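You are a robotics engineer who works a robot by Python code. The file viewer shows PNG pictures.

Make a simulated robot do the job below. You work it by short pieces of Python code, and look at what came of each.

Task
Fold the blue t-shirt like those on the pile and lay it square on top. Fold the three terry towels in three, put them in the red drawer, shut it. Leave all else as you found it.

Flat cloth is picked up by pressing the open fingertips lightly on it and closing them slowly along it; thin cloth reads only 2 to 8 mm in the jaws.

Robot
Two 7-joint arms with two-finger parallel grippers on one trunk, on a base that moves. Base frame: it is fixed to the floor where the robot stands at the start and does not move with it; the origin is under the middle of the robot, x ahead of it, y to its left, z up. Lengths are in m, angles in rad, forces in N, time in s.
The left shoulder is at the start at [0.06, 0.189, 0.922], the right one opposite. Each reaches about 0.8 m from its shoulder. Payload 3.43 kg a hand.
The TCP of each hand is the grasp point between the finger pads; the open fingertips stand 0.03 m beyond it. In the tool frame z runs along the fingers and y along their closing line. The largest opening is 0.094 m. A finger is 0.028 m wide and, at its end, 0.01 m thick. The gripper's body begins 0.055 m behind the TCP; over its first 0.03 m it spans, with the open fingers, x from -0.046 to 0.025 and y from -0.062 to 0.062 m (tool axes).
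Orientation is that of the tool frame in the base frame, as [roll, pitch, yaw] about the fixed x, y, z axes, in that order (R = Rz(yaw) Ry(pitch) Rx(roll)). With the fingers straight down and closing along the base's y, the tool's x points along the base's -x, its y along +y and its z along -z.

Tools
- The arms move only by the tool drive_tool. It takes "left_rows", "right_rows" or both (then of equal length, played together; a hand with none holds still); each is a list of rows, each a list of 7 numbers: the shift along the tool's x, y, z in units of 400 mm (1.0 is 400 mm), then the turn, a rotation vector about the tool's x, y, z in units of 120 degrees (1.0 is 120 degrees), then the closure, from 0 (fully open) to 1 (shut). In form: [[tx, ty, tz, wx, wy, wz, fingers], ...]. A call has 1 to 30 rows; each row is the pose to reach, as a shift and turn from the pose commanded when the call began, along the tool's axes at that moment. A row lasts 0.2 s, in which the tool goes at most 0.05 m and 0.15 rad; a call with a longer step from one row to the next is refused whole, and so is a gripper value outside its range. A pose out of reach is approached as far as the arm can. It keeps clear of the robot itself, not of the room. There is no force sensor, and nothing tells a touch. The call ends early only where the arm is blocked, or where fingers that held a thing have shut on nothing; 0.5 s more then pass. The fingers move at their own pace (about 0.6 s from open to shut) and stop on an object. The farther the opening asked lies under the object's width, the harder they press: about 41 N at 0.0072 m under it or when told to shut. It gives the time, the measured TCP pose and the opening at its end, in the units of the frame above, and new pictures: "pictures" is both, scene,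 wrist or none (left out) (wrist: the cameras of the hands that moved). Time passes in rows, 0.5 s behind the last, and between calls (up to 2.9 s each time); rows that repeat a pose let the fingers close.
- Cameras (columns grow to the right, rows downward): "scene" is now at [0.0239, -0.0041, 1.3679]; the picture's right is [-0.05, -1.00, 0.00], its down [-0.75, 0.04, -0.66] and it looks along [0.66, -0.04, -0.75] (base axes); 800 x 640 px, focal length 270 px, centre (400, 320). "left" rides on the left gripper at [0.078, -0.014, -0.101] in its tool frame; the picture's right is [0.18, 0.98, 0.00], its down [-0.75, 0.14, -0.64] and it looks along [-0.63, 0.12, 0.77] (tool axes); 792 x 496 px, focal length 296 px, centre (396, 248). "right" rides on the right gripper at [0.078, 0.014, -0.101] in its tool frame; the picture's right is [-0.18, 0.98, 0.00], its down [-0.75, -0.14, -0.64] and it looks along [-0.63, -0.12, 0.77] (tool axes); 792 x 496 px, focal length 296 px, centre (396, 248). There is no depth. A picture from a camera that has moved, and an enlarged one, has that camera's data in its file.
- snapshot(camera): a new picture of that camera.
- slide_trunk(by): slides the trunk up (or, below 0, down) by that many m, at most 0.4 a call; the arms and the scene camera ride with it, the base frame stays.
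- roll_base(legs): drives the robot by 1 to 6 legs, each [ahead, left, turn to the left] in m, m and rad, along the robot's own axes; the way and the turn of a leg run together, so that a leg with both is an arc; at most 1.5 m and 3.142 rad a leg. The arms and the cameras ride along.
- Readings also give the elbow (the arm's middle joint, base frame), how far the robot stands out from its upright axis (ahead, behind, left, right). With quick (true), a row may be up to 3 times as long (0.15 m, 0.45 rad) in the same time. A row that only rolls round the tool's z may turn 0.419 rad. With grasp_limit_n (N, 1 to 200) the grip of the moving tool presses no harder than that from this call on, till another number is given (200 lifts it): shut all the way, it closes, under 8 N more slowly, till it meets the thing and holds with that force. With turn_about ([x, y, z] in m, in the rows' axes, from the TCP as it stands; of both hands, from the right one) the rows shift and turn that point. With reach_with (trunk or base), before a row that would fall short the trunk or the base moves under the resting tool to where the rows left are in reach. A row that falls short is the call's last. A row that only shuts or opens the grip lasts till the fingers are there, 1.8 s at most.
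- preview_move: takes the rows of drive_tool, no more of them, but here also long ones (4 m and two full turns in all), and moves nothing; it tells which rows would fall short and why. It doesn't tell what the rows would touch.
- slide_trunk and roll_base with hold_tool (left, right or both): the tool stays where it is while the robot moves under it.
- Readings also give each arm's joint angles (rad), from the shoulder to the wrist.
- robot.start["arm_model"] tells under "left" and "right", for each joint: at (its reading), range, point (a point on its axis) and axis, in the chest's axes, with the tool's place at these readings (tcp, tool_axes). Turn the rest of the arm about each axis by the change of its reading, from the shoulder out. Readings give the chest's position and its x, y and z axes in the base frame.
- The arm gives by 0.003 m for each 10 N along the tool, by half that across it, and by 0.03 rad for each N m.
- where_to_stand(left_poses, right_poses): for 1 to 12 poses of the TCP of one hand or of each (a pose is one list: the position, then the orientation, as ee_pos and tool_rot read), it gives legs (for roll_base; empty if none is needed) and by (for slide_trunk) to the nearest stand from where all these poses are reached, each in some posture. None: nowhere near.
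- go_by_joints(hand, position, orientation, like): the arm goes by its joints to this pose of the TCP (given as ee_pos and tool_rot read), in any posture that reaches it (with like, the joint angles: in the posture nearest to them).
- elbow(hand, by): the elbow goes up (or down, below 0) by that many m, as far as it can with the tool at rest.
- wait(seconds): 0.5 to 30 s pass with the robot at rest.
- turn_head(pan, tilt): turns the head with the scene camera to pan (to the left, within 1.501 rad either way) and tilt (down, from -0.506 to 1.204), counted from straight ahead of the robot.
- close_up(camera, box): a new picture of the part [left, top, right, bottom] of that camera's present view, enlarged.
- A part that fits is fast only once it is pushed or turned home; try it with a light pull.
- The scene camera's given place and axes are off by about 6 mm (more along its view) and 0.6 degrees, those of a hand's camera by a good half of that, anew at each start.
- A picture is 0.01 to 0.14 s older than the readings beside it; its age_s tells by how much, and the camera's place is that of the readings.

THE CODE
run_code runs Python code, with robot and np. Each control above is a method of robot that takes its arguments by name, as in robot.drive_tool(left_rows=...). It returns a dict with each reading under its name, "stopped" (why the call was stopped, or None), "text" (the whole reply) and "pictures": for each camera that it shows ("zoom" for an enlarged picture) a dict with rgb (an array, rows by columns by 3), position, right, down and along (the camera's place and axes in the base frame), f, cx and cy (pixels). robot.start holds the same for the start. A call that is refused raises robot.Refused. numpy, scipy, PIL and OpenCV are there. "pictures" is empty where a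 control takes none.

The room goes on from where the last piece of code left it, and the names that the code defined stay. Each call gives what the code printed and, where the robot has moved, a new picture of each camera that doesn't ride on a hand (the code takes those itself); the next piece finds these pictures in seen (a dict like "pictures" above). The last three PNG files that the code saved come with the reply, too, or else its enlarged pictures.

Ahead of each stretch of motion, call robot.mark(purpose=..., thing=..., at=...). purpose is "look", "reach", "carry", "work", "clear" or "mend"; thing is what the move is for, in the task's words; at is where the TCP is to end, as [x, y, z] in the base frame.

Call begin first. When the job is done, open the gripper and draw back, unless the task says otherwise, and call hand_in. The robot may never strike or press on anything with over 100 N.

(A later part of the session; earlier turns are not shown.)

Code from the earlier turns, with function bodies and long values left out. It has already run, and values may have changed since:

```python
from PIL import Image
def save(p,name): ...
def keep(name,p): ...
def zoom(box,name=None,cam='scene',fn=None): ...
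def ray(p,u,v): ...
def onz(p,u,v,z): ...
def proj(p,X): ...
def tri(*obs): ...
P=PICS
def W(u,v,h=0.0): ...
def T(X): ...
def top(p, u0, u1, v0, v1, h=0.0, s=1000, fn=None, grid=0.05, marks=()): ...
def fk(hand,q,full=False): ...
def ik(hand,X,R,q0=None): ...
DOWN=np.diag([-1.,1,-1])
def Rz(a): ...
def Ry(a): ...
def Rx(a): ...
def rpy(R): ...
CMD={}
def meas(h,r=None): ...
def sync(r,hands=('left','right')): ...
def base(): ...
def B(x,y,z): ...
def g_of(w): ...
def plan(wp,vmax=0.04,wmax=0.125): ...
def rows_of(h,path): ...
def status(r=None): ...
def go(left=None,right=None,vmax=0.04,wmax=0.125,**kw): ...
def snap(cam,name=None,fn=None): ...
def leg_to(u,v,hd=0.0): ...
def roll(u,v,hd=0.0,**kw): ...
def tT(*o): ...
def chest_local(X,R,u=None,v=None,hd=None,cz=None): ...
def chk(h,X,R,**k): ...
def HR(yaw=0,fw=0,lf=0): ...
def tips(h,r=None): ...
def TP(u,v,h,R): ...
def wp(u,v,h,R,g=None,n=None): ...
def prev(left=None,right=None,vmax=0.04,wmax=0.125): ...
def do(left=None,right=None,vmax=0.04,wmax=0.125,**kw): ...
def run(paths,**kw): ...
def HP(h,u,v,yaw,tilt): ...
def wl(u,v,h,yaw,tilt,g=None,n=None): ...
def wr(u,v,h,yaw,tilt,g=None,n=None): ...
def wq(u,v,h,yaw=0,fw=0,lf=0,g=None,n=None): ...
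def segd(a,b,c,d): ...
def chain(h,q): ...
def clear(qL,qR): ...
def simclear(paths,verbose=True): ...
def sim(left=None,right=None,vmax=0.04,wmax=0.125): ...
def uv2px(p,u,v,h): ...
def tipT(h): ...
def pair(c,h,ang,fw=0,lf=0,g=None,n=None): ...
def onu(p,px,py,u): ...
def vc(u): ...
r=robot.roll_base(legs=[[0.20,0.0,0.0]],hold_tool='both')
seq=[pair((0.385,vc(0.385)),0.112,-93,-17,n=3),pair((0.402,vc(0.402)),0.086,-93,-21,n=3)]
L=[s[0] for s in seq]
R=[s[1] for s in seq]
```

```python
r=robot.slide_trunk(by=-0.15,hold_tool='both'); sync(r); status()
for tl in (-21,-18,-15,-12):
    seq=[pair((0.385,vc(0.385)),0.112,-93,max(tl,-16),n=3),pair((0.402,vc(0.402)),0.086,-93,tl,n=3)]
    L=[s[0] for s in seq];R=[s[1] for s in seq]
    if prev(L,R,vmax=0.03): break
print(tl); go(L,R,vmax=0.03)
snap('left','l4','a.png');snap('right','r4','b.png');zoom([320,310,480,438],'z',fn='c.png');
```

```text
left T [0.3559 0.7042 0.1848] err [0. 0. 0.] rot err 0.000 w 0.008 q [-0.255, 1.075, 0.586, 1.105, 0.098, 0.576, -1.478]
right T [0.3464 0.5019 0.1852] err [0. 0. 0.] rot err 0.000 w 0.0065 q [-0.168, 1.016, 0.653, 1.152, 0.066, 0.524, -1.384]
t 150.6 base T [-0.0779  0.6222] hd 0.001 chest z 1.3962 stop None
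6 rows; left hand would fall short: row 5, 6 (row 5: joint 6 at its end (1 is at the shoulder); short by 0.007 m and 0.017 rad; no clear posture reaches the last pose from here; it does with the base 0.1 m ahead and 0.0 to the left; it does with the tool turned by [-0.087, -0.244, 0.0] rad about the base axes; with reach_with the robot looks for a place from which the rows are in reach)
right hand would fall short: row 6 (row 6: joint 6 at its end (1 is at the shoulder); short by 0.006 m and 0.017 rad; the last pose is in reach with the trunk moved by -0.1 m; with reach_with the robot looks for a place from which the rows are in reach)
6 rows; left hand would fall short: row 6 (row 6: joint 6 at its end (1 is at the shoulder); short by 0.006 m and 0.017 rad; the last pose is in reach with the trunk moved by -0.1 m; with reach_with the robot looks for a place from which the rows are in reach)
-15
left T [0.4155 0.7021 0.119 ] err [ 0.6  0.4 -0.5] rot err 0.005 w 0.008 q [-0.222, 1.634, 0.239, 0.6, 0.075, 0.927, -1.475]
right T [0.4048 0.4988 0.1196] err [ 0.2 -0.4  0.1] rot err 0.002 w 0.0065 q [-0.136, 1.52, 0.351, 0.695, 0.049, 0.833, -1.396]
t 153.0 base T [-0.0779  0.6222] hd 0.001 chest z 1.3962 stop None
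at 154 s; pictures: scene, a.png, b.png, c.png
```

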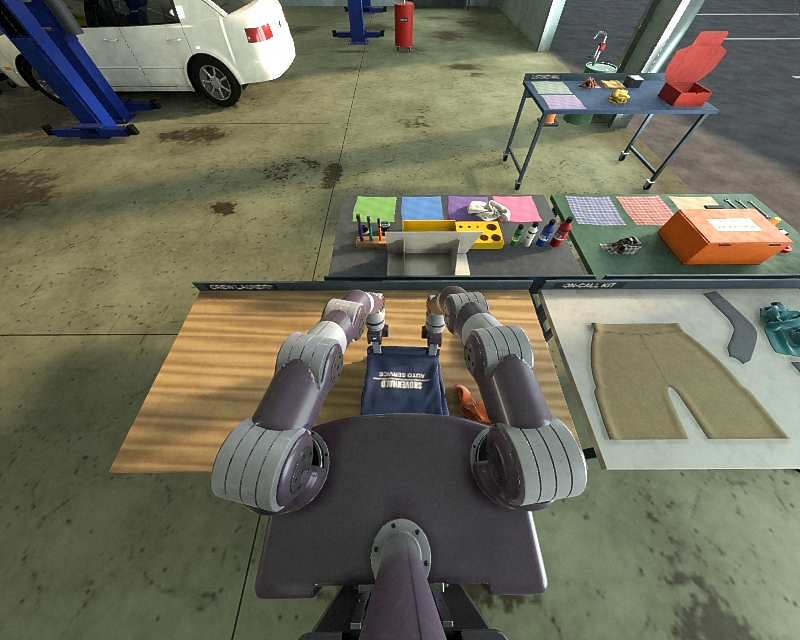

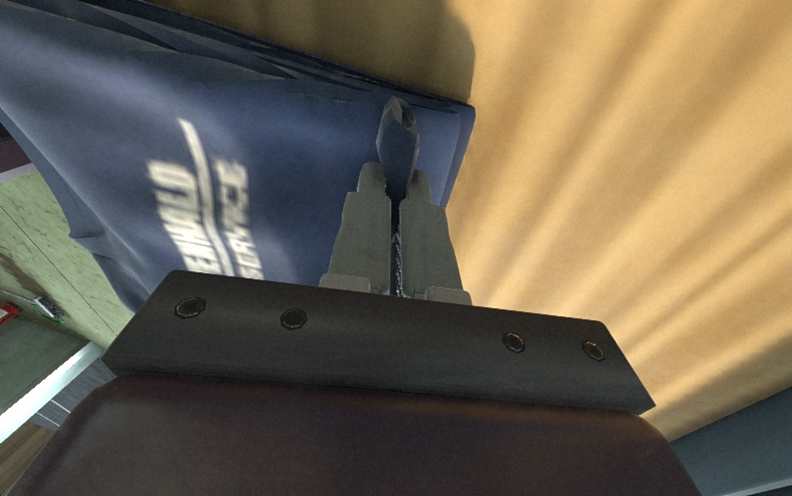

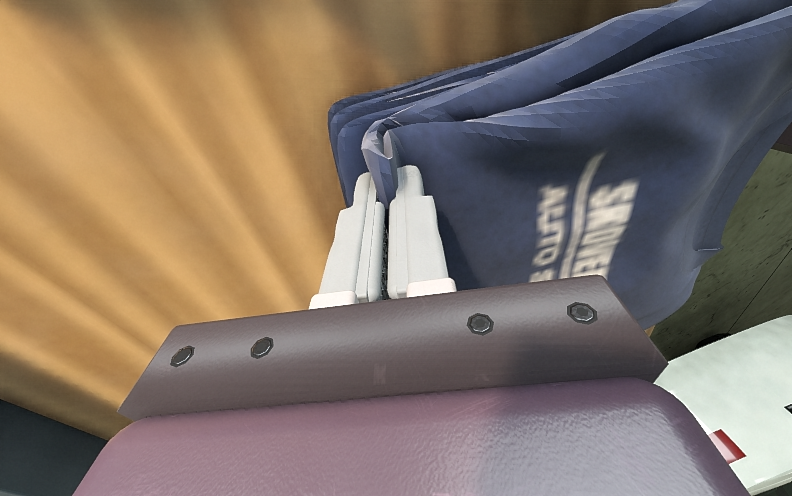

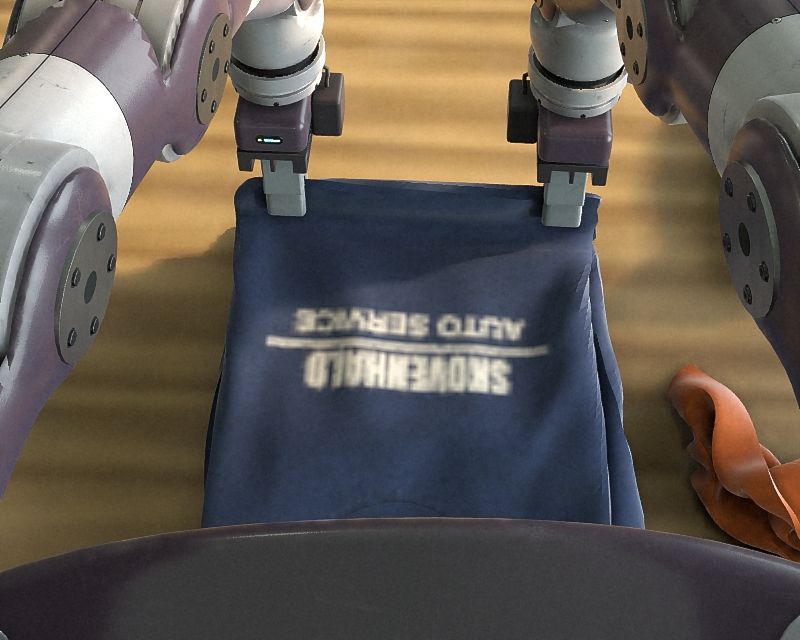

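```python
g=g_of(0.04)
seq=[pair((0.418,vc(0.418)),0.085,-93,-8,g=g,n=3),pair((0.45,vc(0.45)),0.084,-93,0,g=g,n=3),pair((0.468,vc(0.468)),0.095,-93,4,g=g,n=2),pair((0.475,vc(0.475)),0.16,-93,4,g=g,n=2)]
L=[s[0] for s in seq];R=[s[1] for s in seq]
robot.mark(purpose='clear',thing='folded blue t-shirt',at=list(L[-1][0]))
do(L,R)
snap('left','l4','a.png');snap('right','r4','b.png');zoom([320,310,480,438],'z',fn='c.png');
```

```text
left T [0.477  0.6986 0.1948] err [-1.2  0.5  0.4] rot err 0.005 w 0.0399 q [-0.234, 1.234, 0.447, 0.838, -0.037, 0.553, -1.379]
right T [0.4668 0.4954 0.1953] err [-0.9 -0.3  0.9] rot err 0.002 w 0.0395 q [-0.133, 1.15, 0.527, 0.911, -0.023, 0.48, -1.342]
t 156.3 base T [-0.0779  0.6222] hd 0.001 chest z 1.396 stop None
at 156 s; pictures: scene, a.png, b.png, c.png
```

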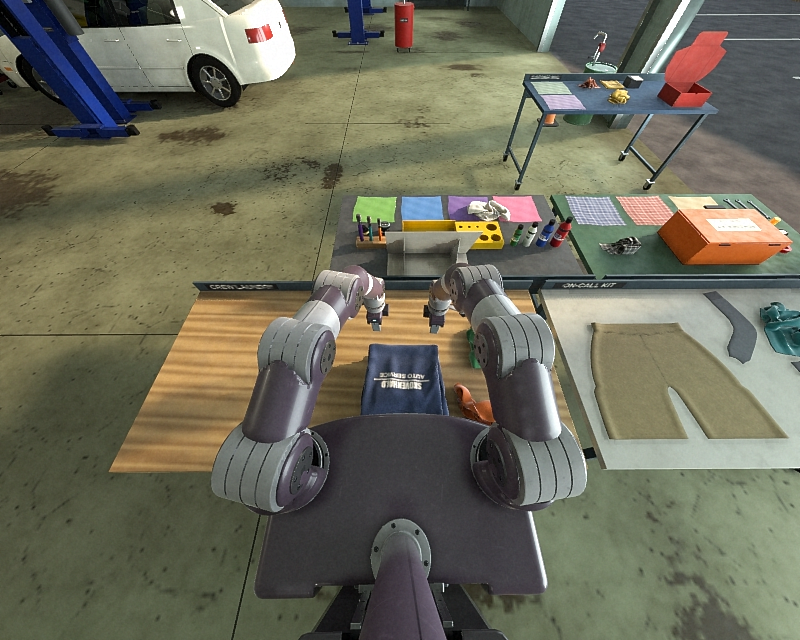

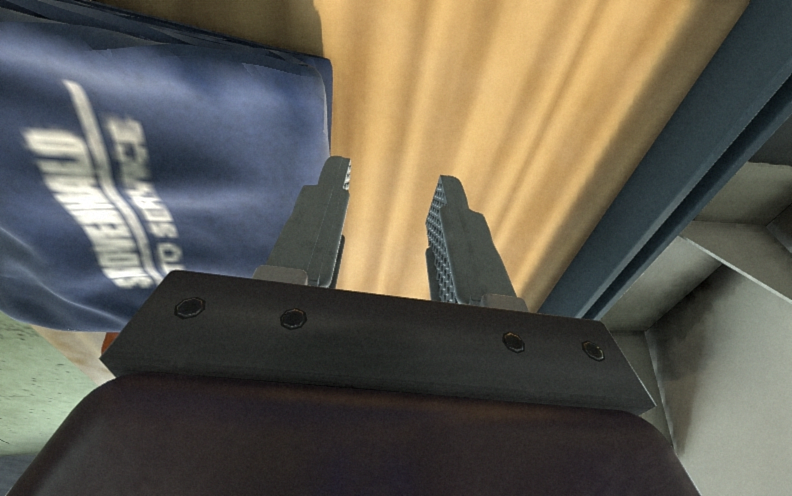

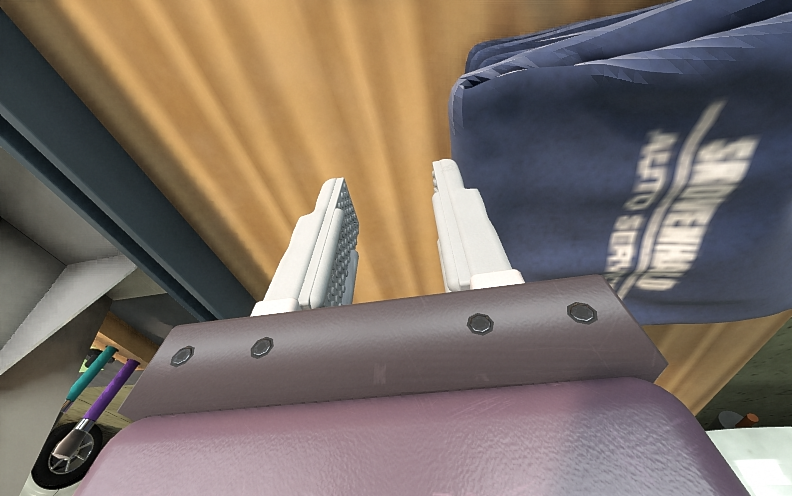

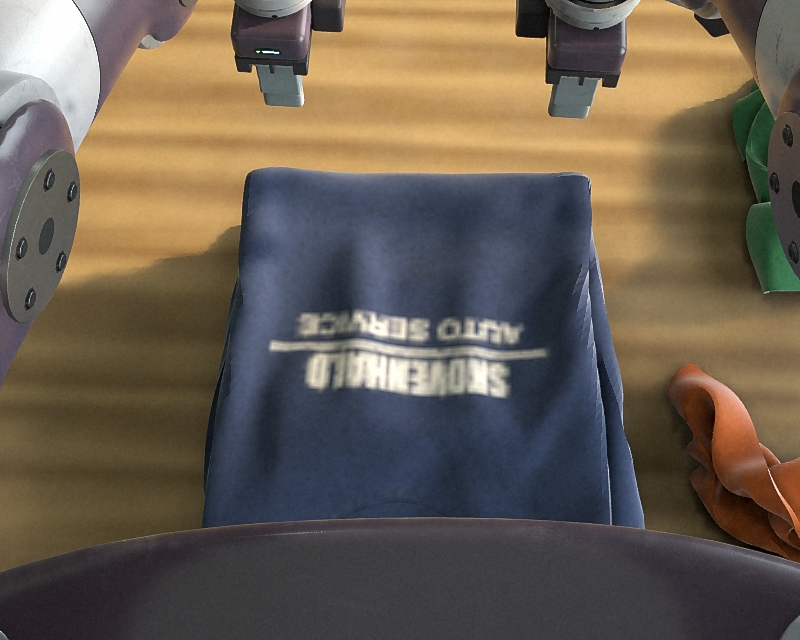

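```python
def mosaic(ims,fn,cols=2):
    ims=[np.asarray(i['rgb'] if isinstance(i,dict) else i).astype(np.uint8) for i in ims]
    h=max(i.shape[0] for i in ims); w=max(i.shape[1] for i in ims); rows=(len(ims)+cols-1)//cols
    M=np.zeros((rows*h,cols*w,3),np.uint8)
    for k,i in enumerate(ims): M[(k//cols)*h:(k//cols)*h+i.shape[0],(k%cols)*w:(k%cols)*w+i.shape[1]]=i
    Image.fromarray(M).save(fn)
zoom([400,330,533,436],fn='a.png');zoom([667,280,800,386],fn='b.png');zoom([540,50,673,156],fn='c.png');
```

```text
at 156 s; pictures: a.png, b.png, c.png
```

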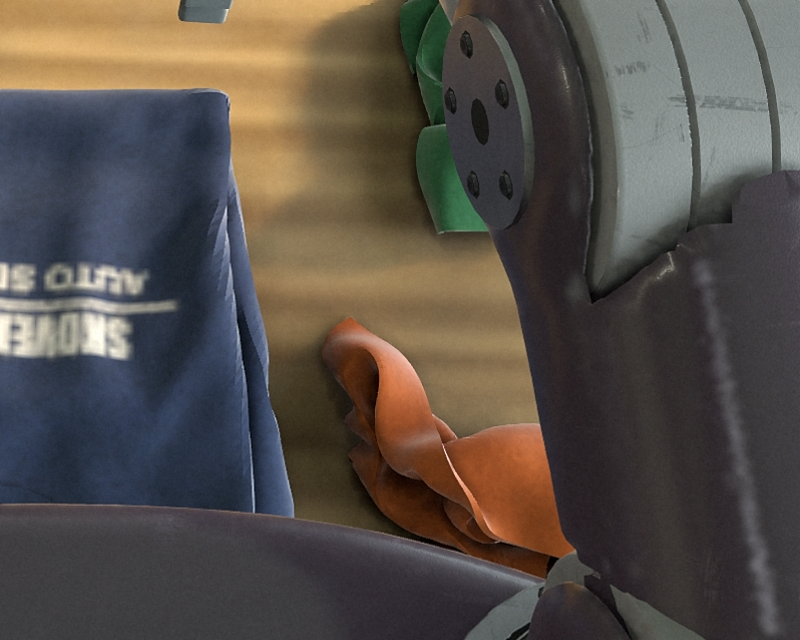

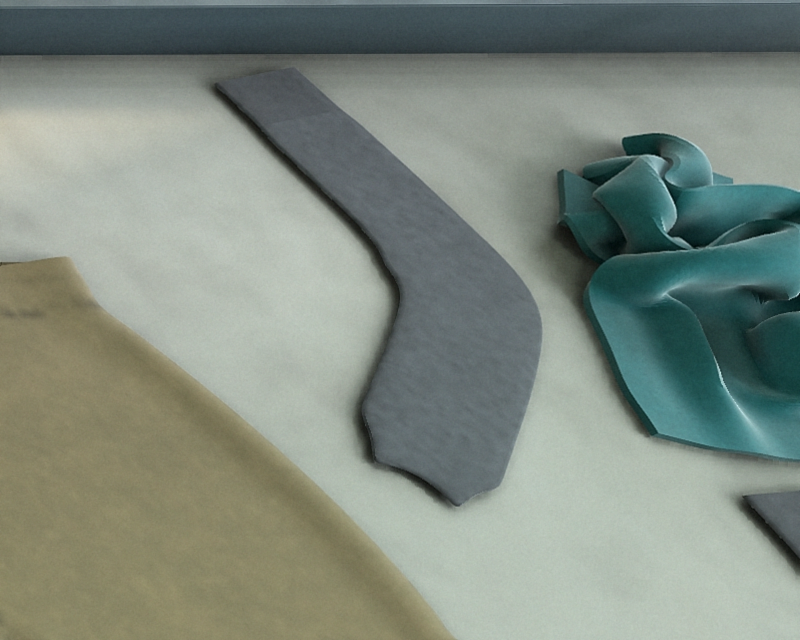

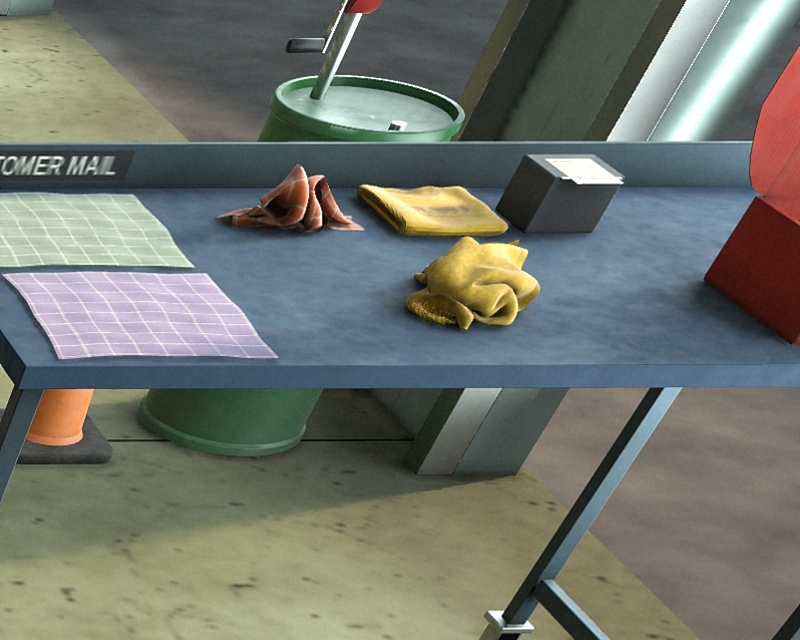

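```python
RLr=Rz(base()[2]-np.pi/2)@DOWN; RRr=Rz(base()[2]+np.pi/2)@DOWN
robot.mark(purpose='clear',thing='folded blue t-shirt',at=list(B(0.33,0.31,1.2)))
do([(B(0.33,0.31,1.20),RLr,None)],[(B(0.33,-0.31,1.20),RRr,None)])
r=roll(-0.36,0.58)
r=robot.slide_trunk(by=-0.22); sync(r); status()
zoom([310,280,490,424],'sh1',fn='a.png');top(P['sh1'],-0.02,0.52,0.35,0.9,h=0.075,s=1400,fn='b.png');snap('right','r4','c.png');snap('left','l4');
```

```text
left T [0.2501 0.9321 0.403 ] err [-1.8  0.2  0. ] rot err 0.005 w 0.0399 q [0.428, 0.084, 0.723, 1.93, 0.009, 0.405, -2.007]
right T [0.25   0.312  0.4032] err [-2.2  0.2  0.2] rot err 0.003 w 0.0395 q [0.431, 0.044, 0.789, 1.874, 0.0, 0.431, -2.005]
t 159.3 base T [-0.0779  0.6222] hd 0.001 chest z 1.3967 stop None
left T [-0.0289  0.8915  0.4021] err [0. 0. 0.] rot err 0.000 w 0.0399 q [0.428, 0.084, 0.723, 1.93, 0.009, 0.405, -2.007]
right T [-0.0289  0.2714  0.4025] err [0. 0. 0.] rot err 0.000 w 0.0395 q [0.431, 0.044, 0.789, 1.874, 0.0, 0.431, -2.005]
t 161.5 base T [-0.3578  0.5861] hd -0.005 chest z 1.3968 stop None
left T [-0.0318  0.891   0.1835] err [0. 0. 0.] rot err 0.000 w 0.0399 q [0.426, 0.079, 0.73, 1.923, 0.009, 0.408, -2.005]
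right T [-0.0321  0.2708  0.184 ] err [0. 0. 0.] rot err 0.000 w 0.0395 q [0.431, 0.04, 0.794, 1.871, 0.0, 0.435, -2.005]
t 164.7 base T [-0.3581  0.586 ] hd -0.005 chest z 1.1771 stop None
at 165 s; pictures: scene, a.png, b.png, c.png
```

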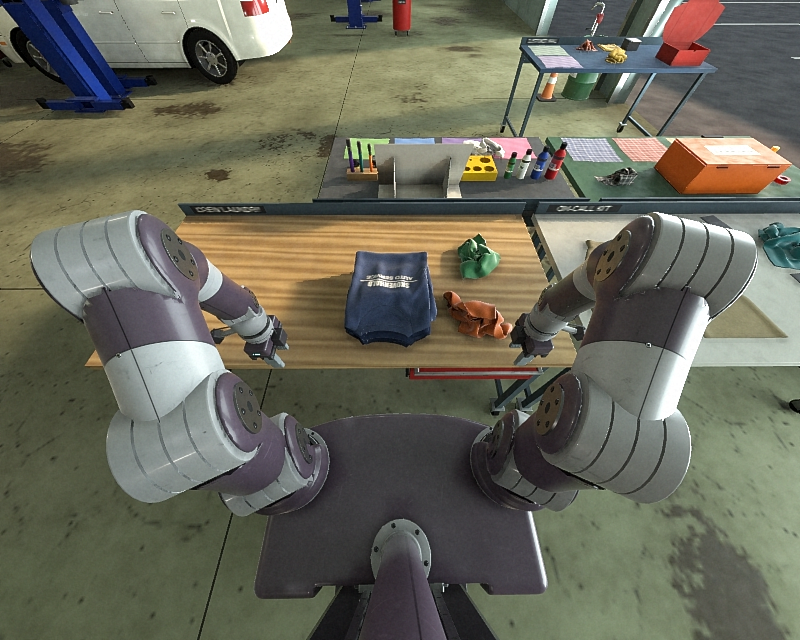

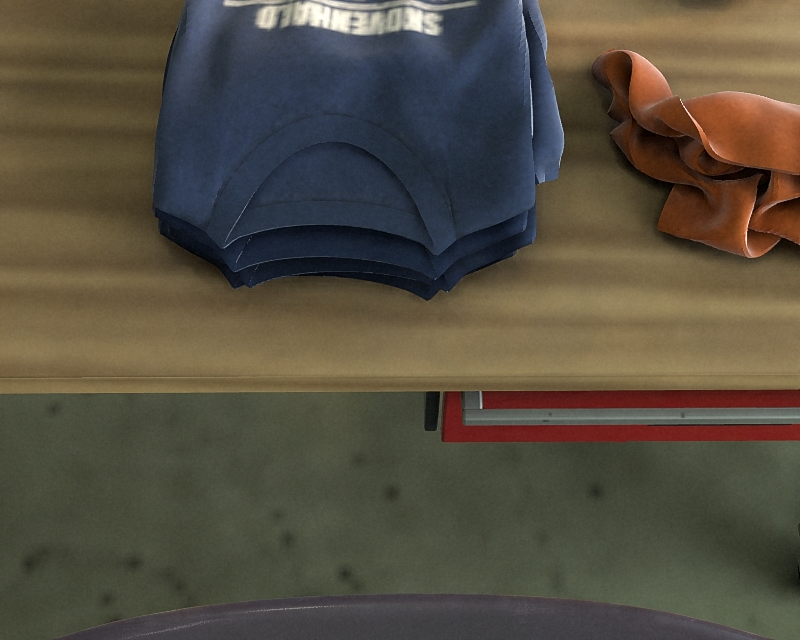

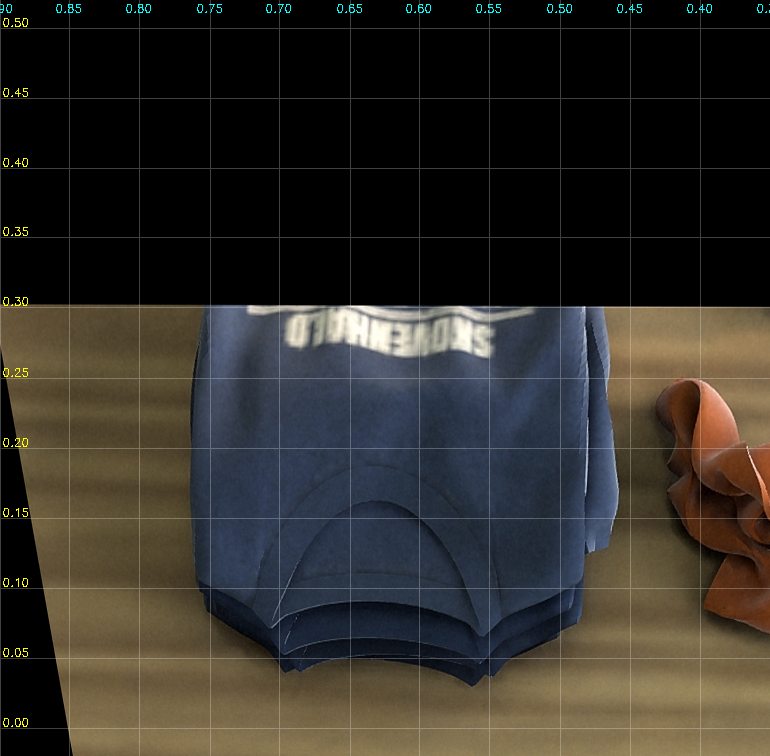

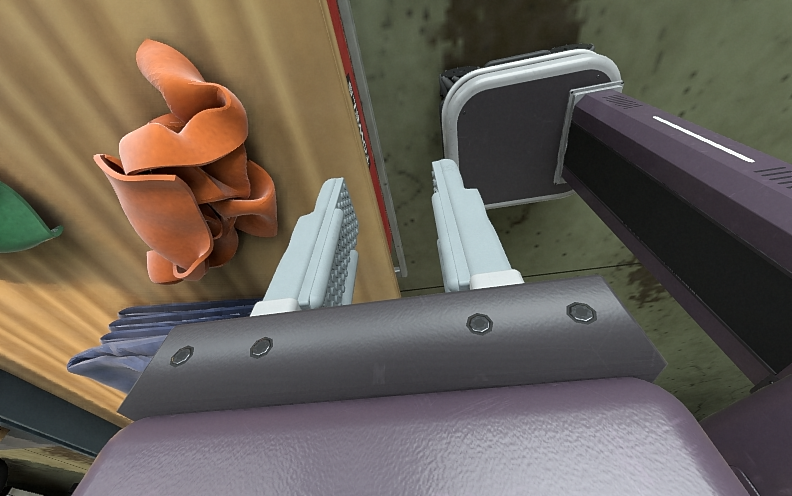

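```python
zoom([325,240,458,360],'sh1',fn='a.png');top(P['sh1'],-0.02,0.52,0.35,0.9,h=0.075,s=1400,fn='b.png')
mosaic([zoom([40,130,300,400],cam='right'),zoom([560,170,792,420],cam='left')],'c.png')
```

```text
at 165 s; pictures: a.png, b.png, c.png
```

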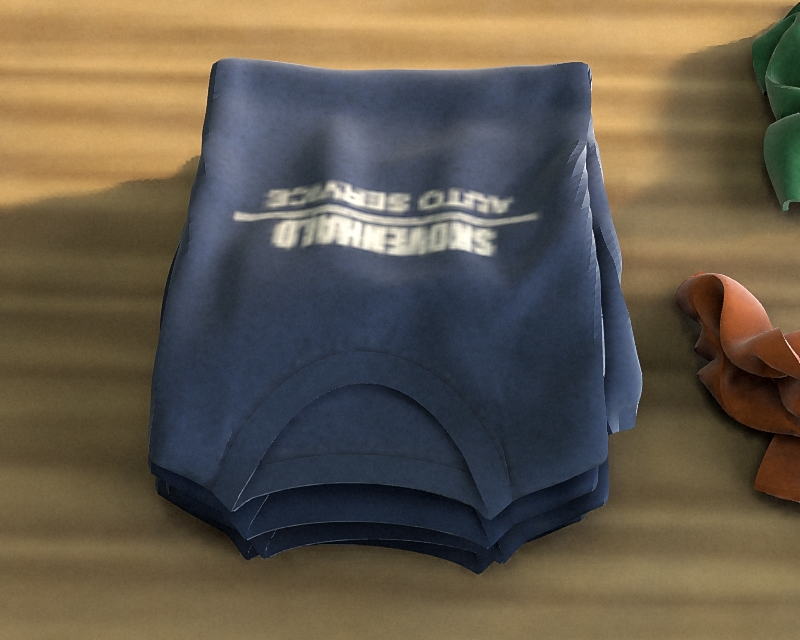

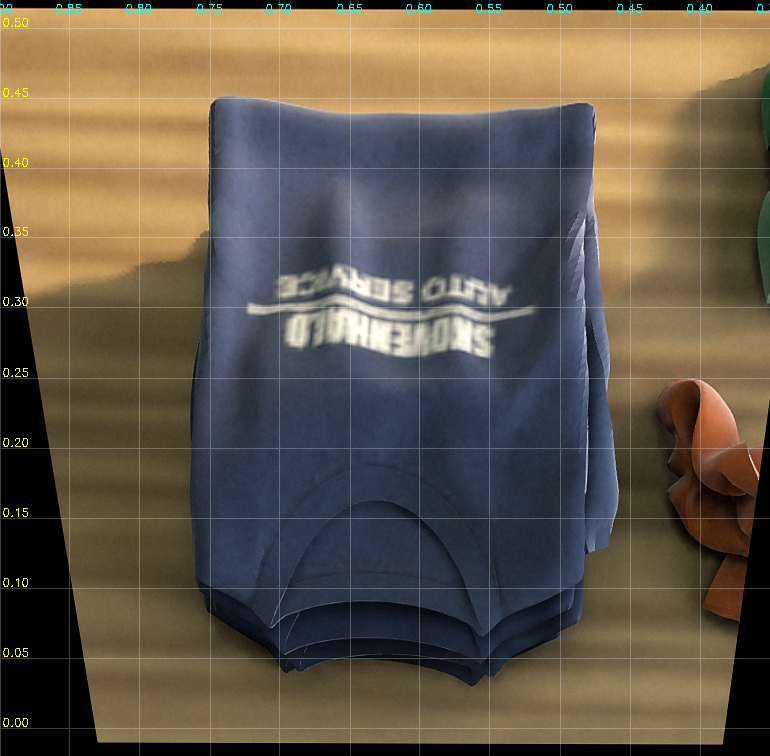

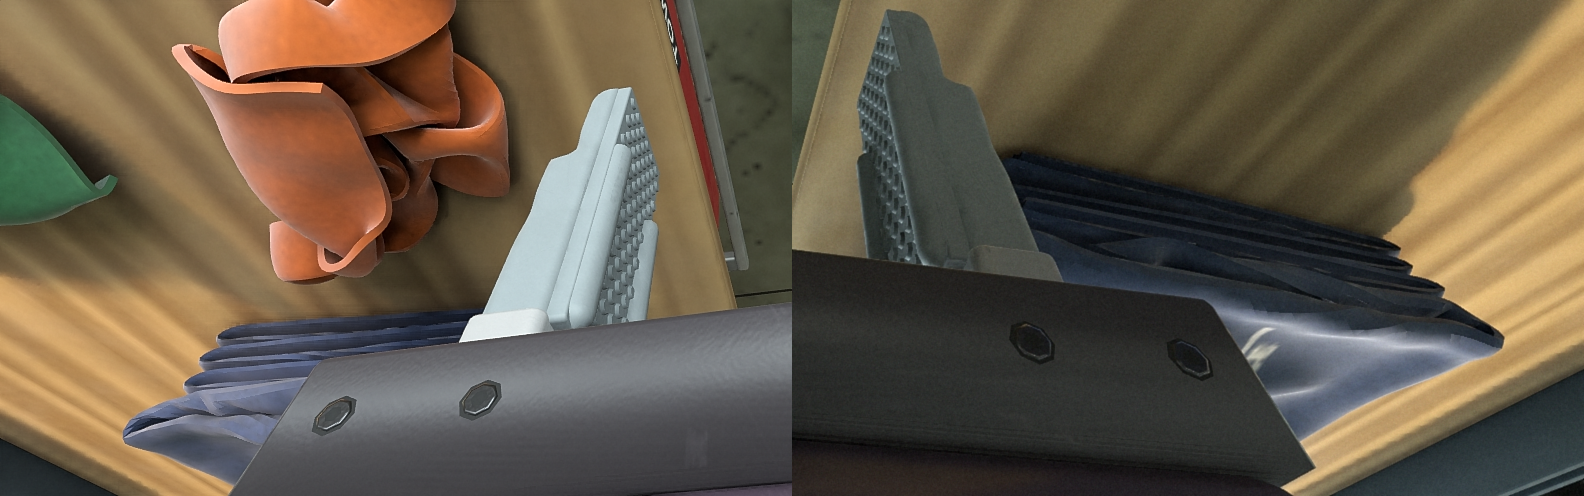

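```python
for nm,a,b in [('line L',(270,345),(233,216)),('line R',(550,352),(538,215)),('AUTO A',(523,336),(513,209)),('SERVICE E',(297,331),(264,203)),('S of SK',(510,397),(496,256)),('far L',(247,174),(214,63)),('far R',(590,176),(589,65)),('neck band',(420,499),(362,349))]:
    print(nm,tT((P['z'],*a),(P['sh1'],*b)))
```

```text
line L (array([0.2905, 0.7198, 0.086 ]), [0.0021, 0.0021])
line R (array([0.28  , 0.5174, 0.0985]), [0.0028, 0.0028])
AUTO A (array([0.2976, 0.5337, 0.0841]), [0.0017, 0.0017])
SERVICE E (array([0.3008, 0.7001, 0.0871]), [0.0017, 0.0017])
S of SK (array([0.2483, 0.5465, 0.0949]), [0.0018, 0.0018])
far L (array([0.4276, 0.7435, 0.0926]), [0.0016, 0.0016])
far R (array([0.4249, 0.4758, 0.0926]), [0.0022, 0.0022])
neck band (array([0.1748, 0.6209, 0.0982]), [0.0116, 0.0116])
at 165 s; pictures: none, as the robot has not moved
```

```python
robot.mark(purpose='look',thing='third terry towel',at=list(CMD['right'][0]))
r=robot.turn_head(pan=-1.5,tilt=0.45); keep('s6',r['pictures']['scene']); save(P['s6'],'a.png')
r=robot.turn_head(pan=1.5,tilt=0.45); keep('s7',r['pictures']['scene']); sync(r)
```

```text
at 170 s; pictures: scene, a.png
```

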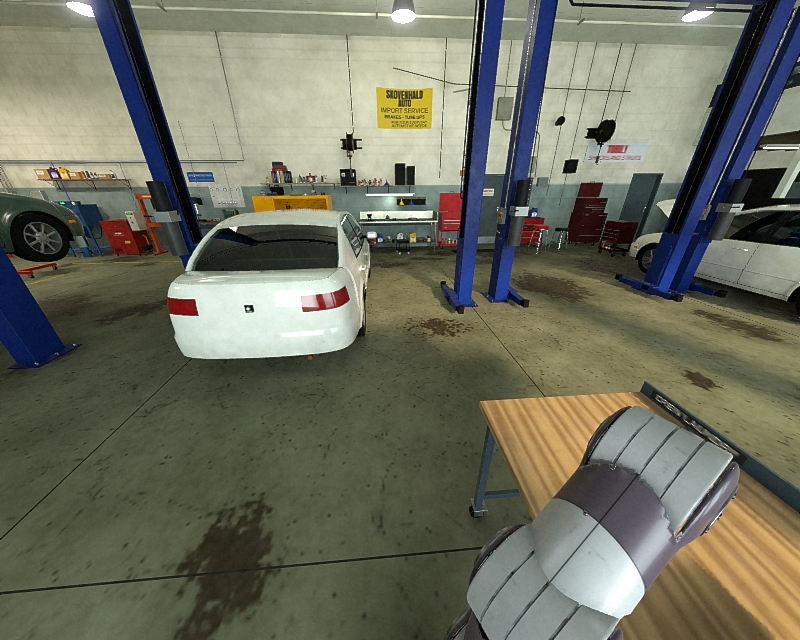

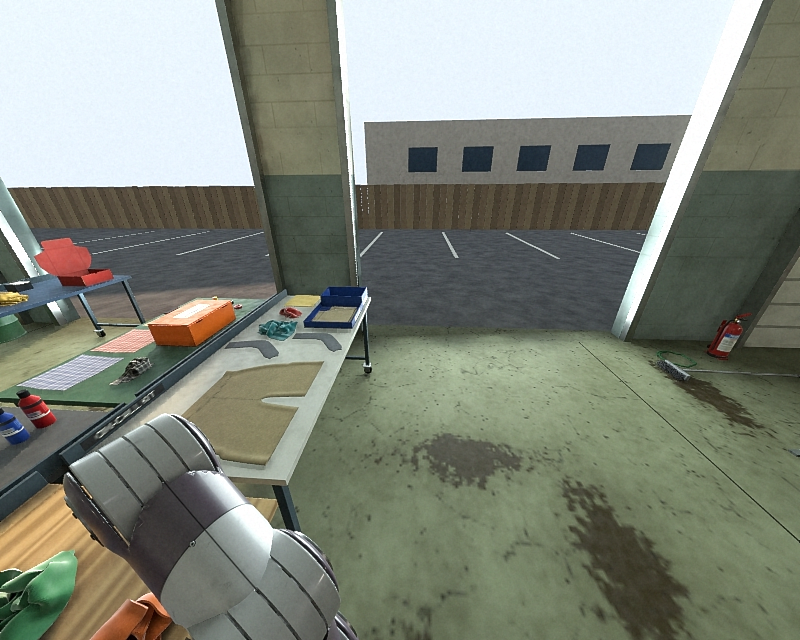

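```python
zoom([100,130,232,213],cam='right',fn='a.png'); zoom([0,175,132,258],cam='right',fn='b.png')
```

```text
at 170 s; pictures: a.png, b.png
```

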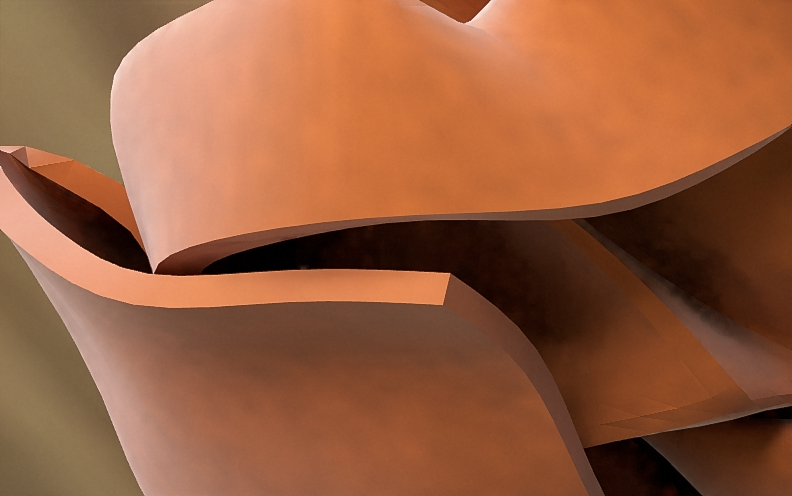

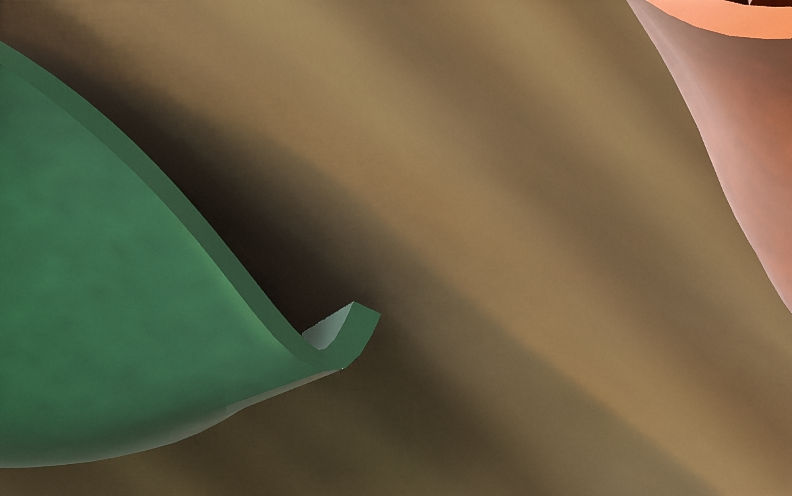

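```python
r=robot.turn_head(pan=-0.15,tilt=0.95); sync(r)
g=g_of(0.05)
R=[wq(0.16,0.415,0.12,90,0,0,g),wq(0.175,0.432,0.075,90,0,0,g,2),wq(0.175,0.436,0.046,90,0,0,g,2),wq(0.175,0.464,0.048,90,0,0,g,4)]
robot.mark(purpose='work',thing='folded blue t-shirt, square the hem layer',at=list(R[-1][0]))
do(right=R)
snap('right','r4','a.png')
R=[wq(0.172,0.448,0.055,90,0,0,g,1),wq(0.12,0.38,0.14,90,0,0,g,4)]
robot.mark(purpose='clear',thing='folded blue t-shirt',at=list(R[-1][0]))
do(right=R)
c=proj(snap('scene'),W(0.25,0.61,0.07)); zoom([c[0]-67,c[1]-58,c[0]+66,c[1]+58],'sh2',fn='b.png');top(P['sh2'],-0.02,0.52,0.35,0.9,h=0.085,s=1400,fn='c.png');
```

```text
left T [-0.0323  0.8916  0.1833] err [0.2 0.6 0.1] rot err 0.001 w 0.0399 q [0.429, 0.075, 0.731, 1.927, 0.009, 0.407, -2.009]
right T [0.1757 0.4641 0.0826] err [ 0.7 -0.1  0.1] rot err 0.003 w 0.0498 q [-0.148, 0.859, 0.532, 1.075, 0.002, 0.675, -1.429]
t 175.9 base T [-0.3581  0.586 ] hd -0.005 chest z 1.1773 stop None
left T [-0.0327  0.8912  0.1835] err [-0.3  0.3  0.3] rot err 0.000 w 0.0399 q [0.428, 0.079, 0.731, 1.925, 0.009, 0.407, -2.007]
right T [0.1198 0.3801 0.174 ] err [-0.2  0.2 -0.5] rot err 0.004 w 0.0498 q [0.033, 0.445, 0.616, 1.414, 0.005, 0.665, -1.613]
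t 178.1 base T [-0.3581  0.586 ] hd -0.005 chest z 1.1772 stop None
at 178 s; pictures: scene, a.png, b.png, c.png
```

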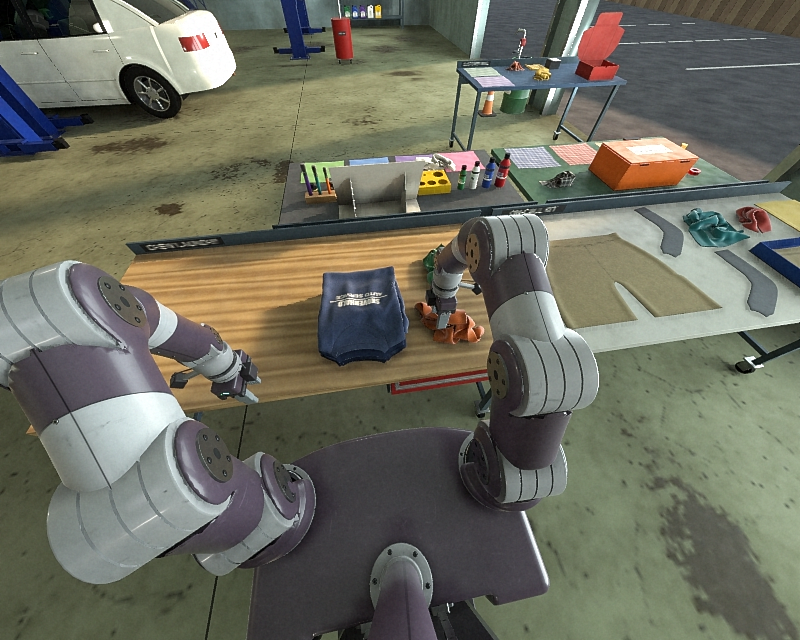

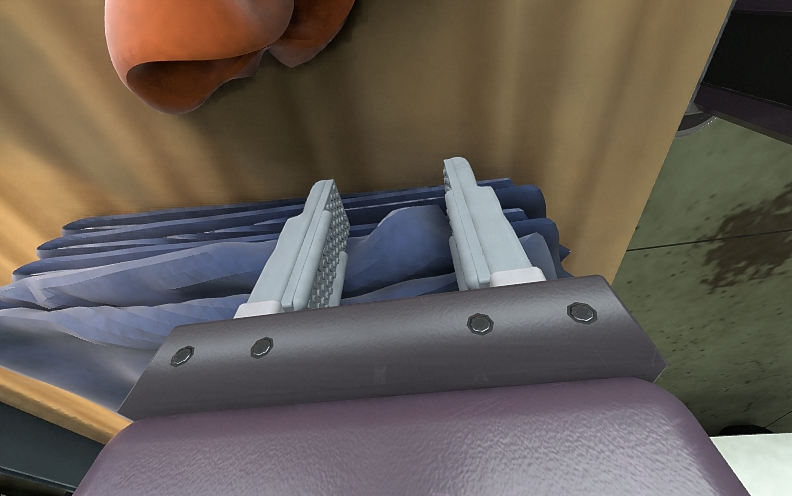

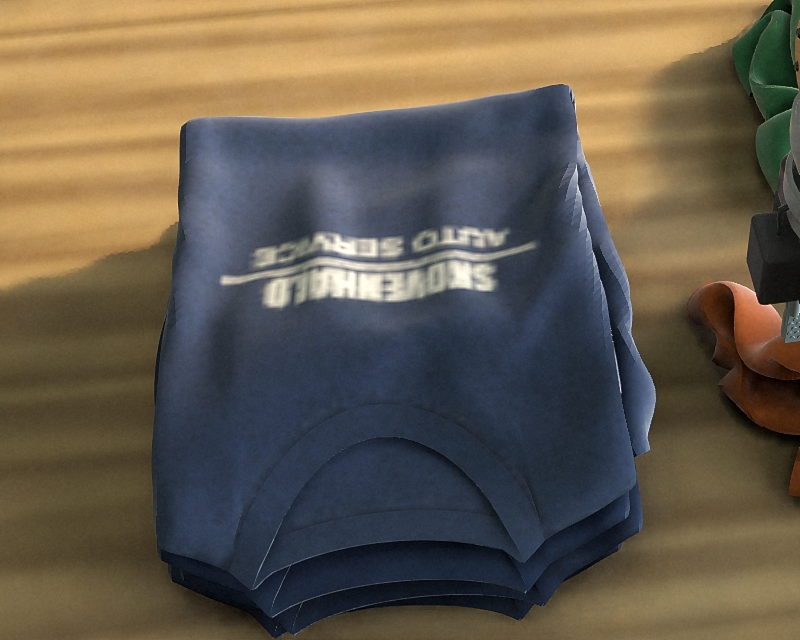

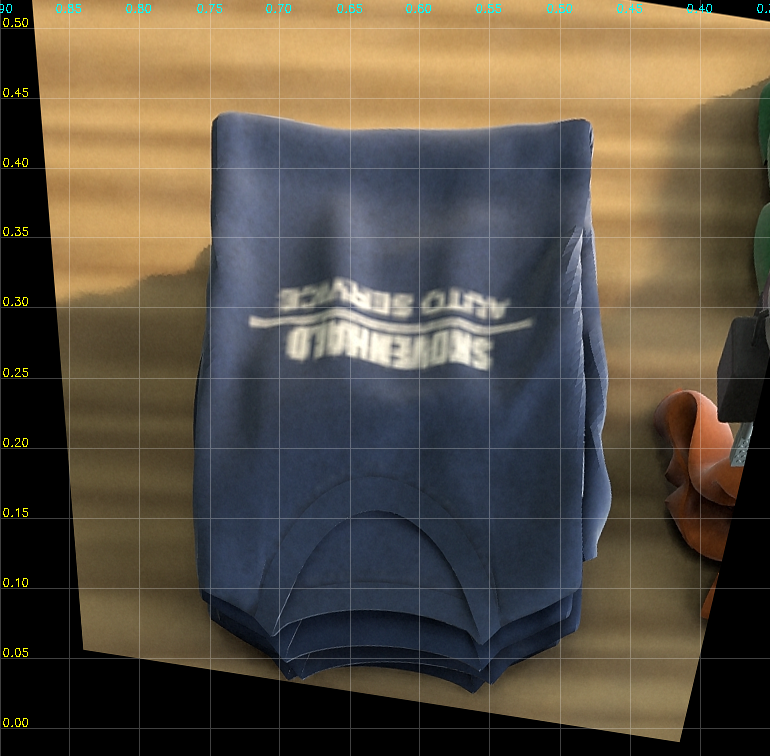

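```python
zoom([375,340,508,420],'d1',fn='a.png'); snap('right','r5','b.png')
im=Image.fromarray(np.asarray(P['l1']['rgb']).astype(np.uint8)).crop((500,150,700,300)).resize((1000,750),Image.LANCZOS); im.save('c.png')
```

```text
at 178 s; pictures: a.png, b.png, c.png
```

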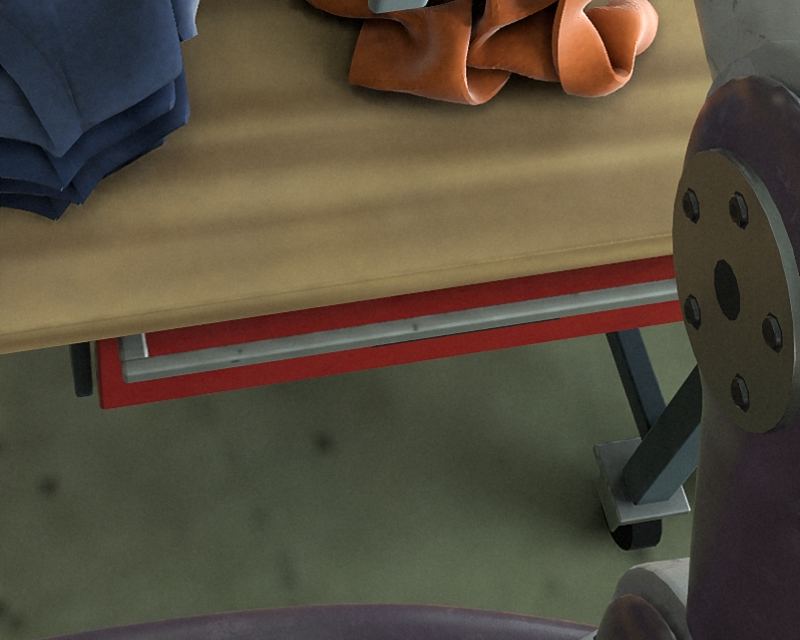

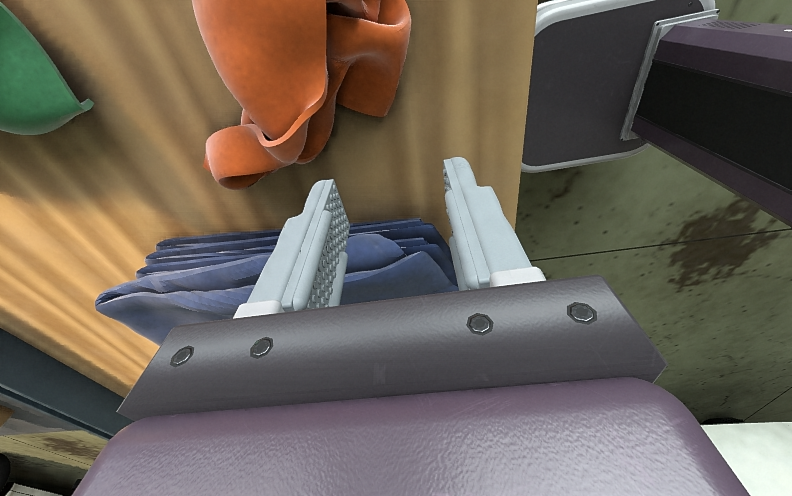

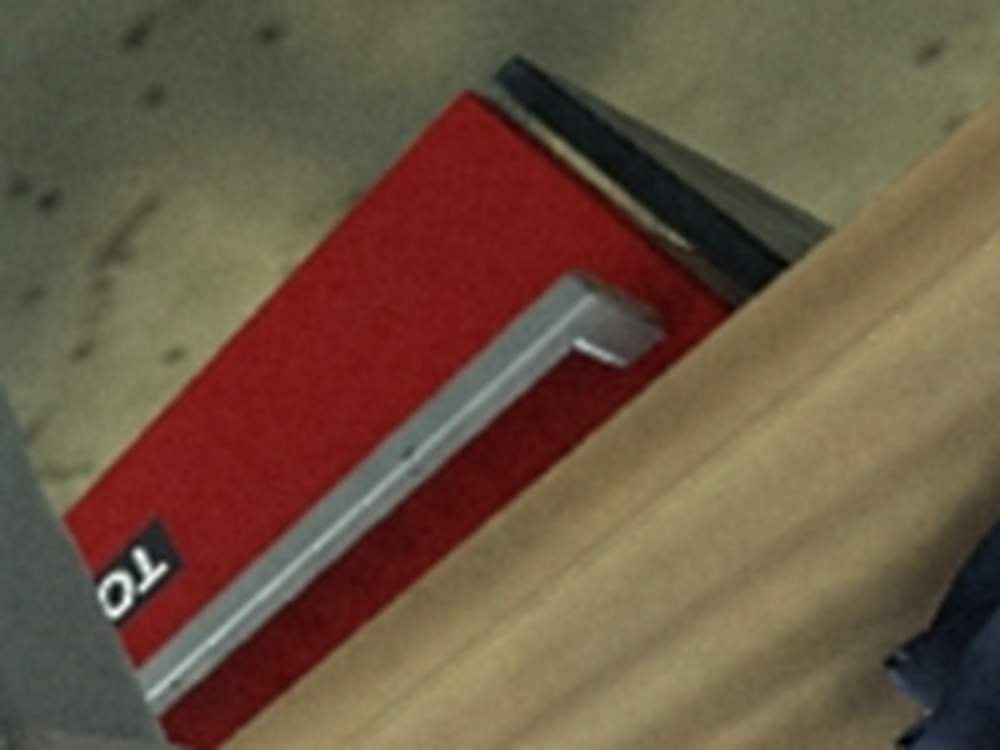

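```python
def l1(x,y): return (P['l1'],500+x/5,150+y/5)
print('bar end, front-bottom',tT(l1(573,272),(P['d1'],124,383)))
print('bar end, front-top',tT(l1(597,290),(P['d1'],123,372)))
print('inner corner top',tT(l1(573,343),(P['d1'],147,358)))
print('scratch',tT(l1(411,453),(P['d1'],238,360)))
print('drawer BL',tT(l1(470,90),(P['d1'],103,409)))
for pt in [(665,330),(622,366)]:
    print('post root',onu(P['l1'],500+pt[0]/5,150+pt[1]/5,0.022))
print('right end',[onu(P['s1b'],*pt,-0.022) for pt in [(566,478),(244,427)]],[onu(P['s1b'],*pt,0.012) for pt in [(569,503),(260,455)]])
print('table edge',onu(P['d1'],400,282,0.008),onu(P['d1'],400,296,0.008))
```

```text
bar end, front-bottom (array([-0.0076,  0.532 , -0.0647]), [0.0025, 0.0025])
bar end, front-top (array([-0.0036,  0.5319, -0.0581]), [0.0024, 0.0024])
inner corner top (array([ 0.0009,  0.5176, -0.0544]), [0.0024, 0.0024])
scratch (array([-0.0066,  0.4679, -0.0579]), [0.0013, 0.0013])
drawer BL (array([ 0.0222,  0.5433, -0.1816]), [0.0017, 0.0017])
post root [ 0.022   0.5282 -0.0564]
post root [ 0.022   0.5146 -0.0569]
right end [array([-0.022 ,  0.1002, -0.0378]), array([-0.022 ,  0.526 , -0.0391])] [array([ 0.012 ,  0.0859, -0.1609]), array([ 0.012 ,  0.5422, -0.1686])]
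table edge [ 0.008   0.3774 -0.0148] [ 0.008   0.3748 -0.0345]
at 178 s; pictures: none, as the robot has not moved
```

```python
for cz in (1.177,1.08,1.0):
  for tilt in (90,80,70):
    R=Ry(-np.radians(tilt))@Rz(np.pi/2)@DOWN; ok=[]
    for x in np.arange(0.3,0.86,0.025):
        q,e1,e2=ik('right',np.array([x,-0.189,0.737-cz]),R,[0,1.0,0.8,1.5,0,-1.5,-1.57])
        if e1<0.002 and e2<0.01: ok.append(round(float(x),3))
    print(cz,tilt,ok[:1],ok[-1:])
```

```text
1.177 90 [0.3] [0.65]
1.177 80 [0.3] [0.675]
1.177 70 [0.3] [0.7]
1.08 90 [0.375] [0.75]
1.08 80 [0.325] [0.75]
1.08 70 [0.3] [0.775]
1.0 90 [0.375] [0.775]
1.0 80 [0.325] [0.8]
1.0 70 [0.3] [0.8]
at 178 s; pictures: none, as the robot has not moved
```

```python
def wt(u,v,hT,R,g=None,n=None):
    "fingertips at table coordinates (u,v,hT)"
    return (W(u,v,hT)-0.03*R[:,2],R,g,n)
robot.mark(purpose='reach',thing='red drawer handle',at=list(wt(-0.03,0.315,-0.06,HR(90,85))[0]))
r=roll(-0.66,0.504)
g=g_of(0.034)
R=[wt(-0.12,0.305,0.05,HP('right',-0.12,0.305,90,40),g),wt(-0.08,0.315,-0.045,HP('right',-0.08,0.315,90,80),g),wt(-0.035,0.315,-0.058,HP('right',-0.035,0.315,90,85),g,3)]
do(right=R)
snap('right','r5','a.png'); c=proj(snap('scene'),W(0,0.315,-0.06)); zoom([c[0]-80,c[1]-64,c[0]+80,c[1]+64],'d2',fn='b.png');
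```

```text
left T [-0.3409  0.8106  0.1835] err [0. 0. 0.] rot err 0.000 w 0.0399 q [0.429, 0.077, 0.731, 1.927, 0.009, 0.407, -2.009]
right T [-0.1868  0.2996  0.1744] err [0. 0. 0.] rot err 0.000 w 0.0498 q [0.033, 0.447, 0.614, 1.412, 0.003, 0.668, -1.611]
t 180.6 base T [-0.665   0.5025] hd -0.003 chest z 1.1773 stop None
left T [-0.3402  0.8103  0.1832] err [ 0.6 -0.5 -0.3] rot err 0.002 w 0.0399 q [0.428, 0.106, 0.665, 1.97, 0.009, 0.398, -2.007]
right T [-0.0646  0.3149 -0.0554] err [ 0.3 -0.1 -0. ] rot err 0.006 w 0.0334 q [-0.003, 1.681, 0.859, 0.29, -0.002, -1.173, -1.571]
t 184.1 base T [-0.665   0.5025] hd -0.003 chest z 1.174 stop None
at 184 s; pictures: scene, a.png, b.png
```

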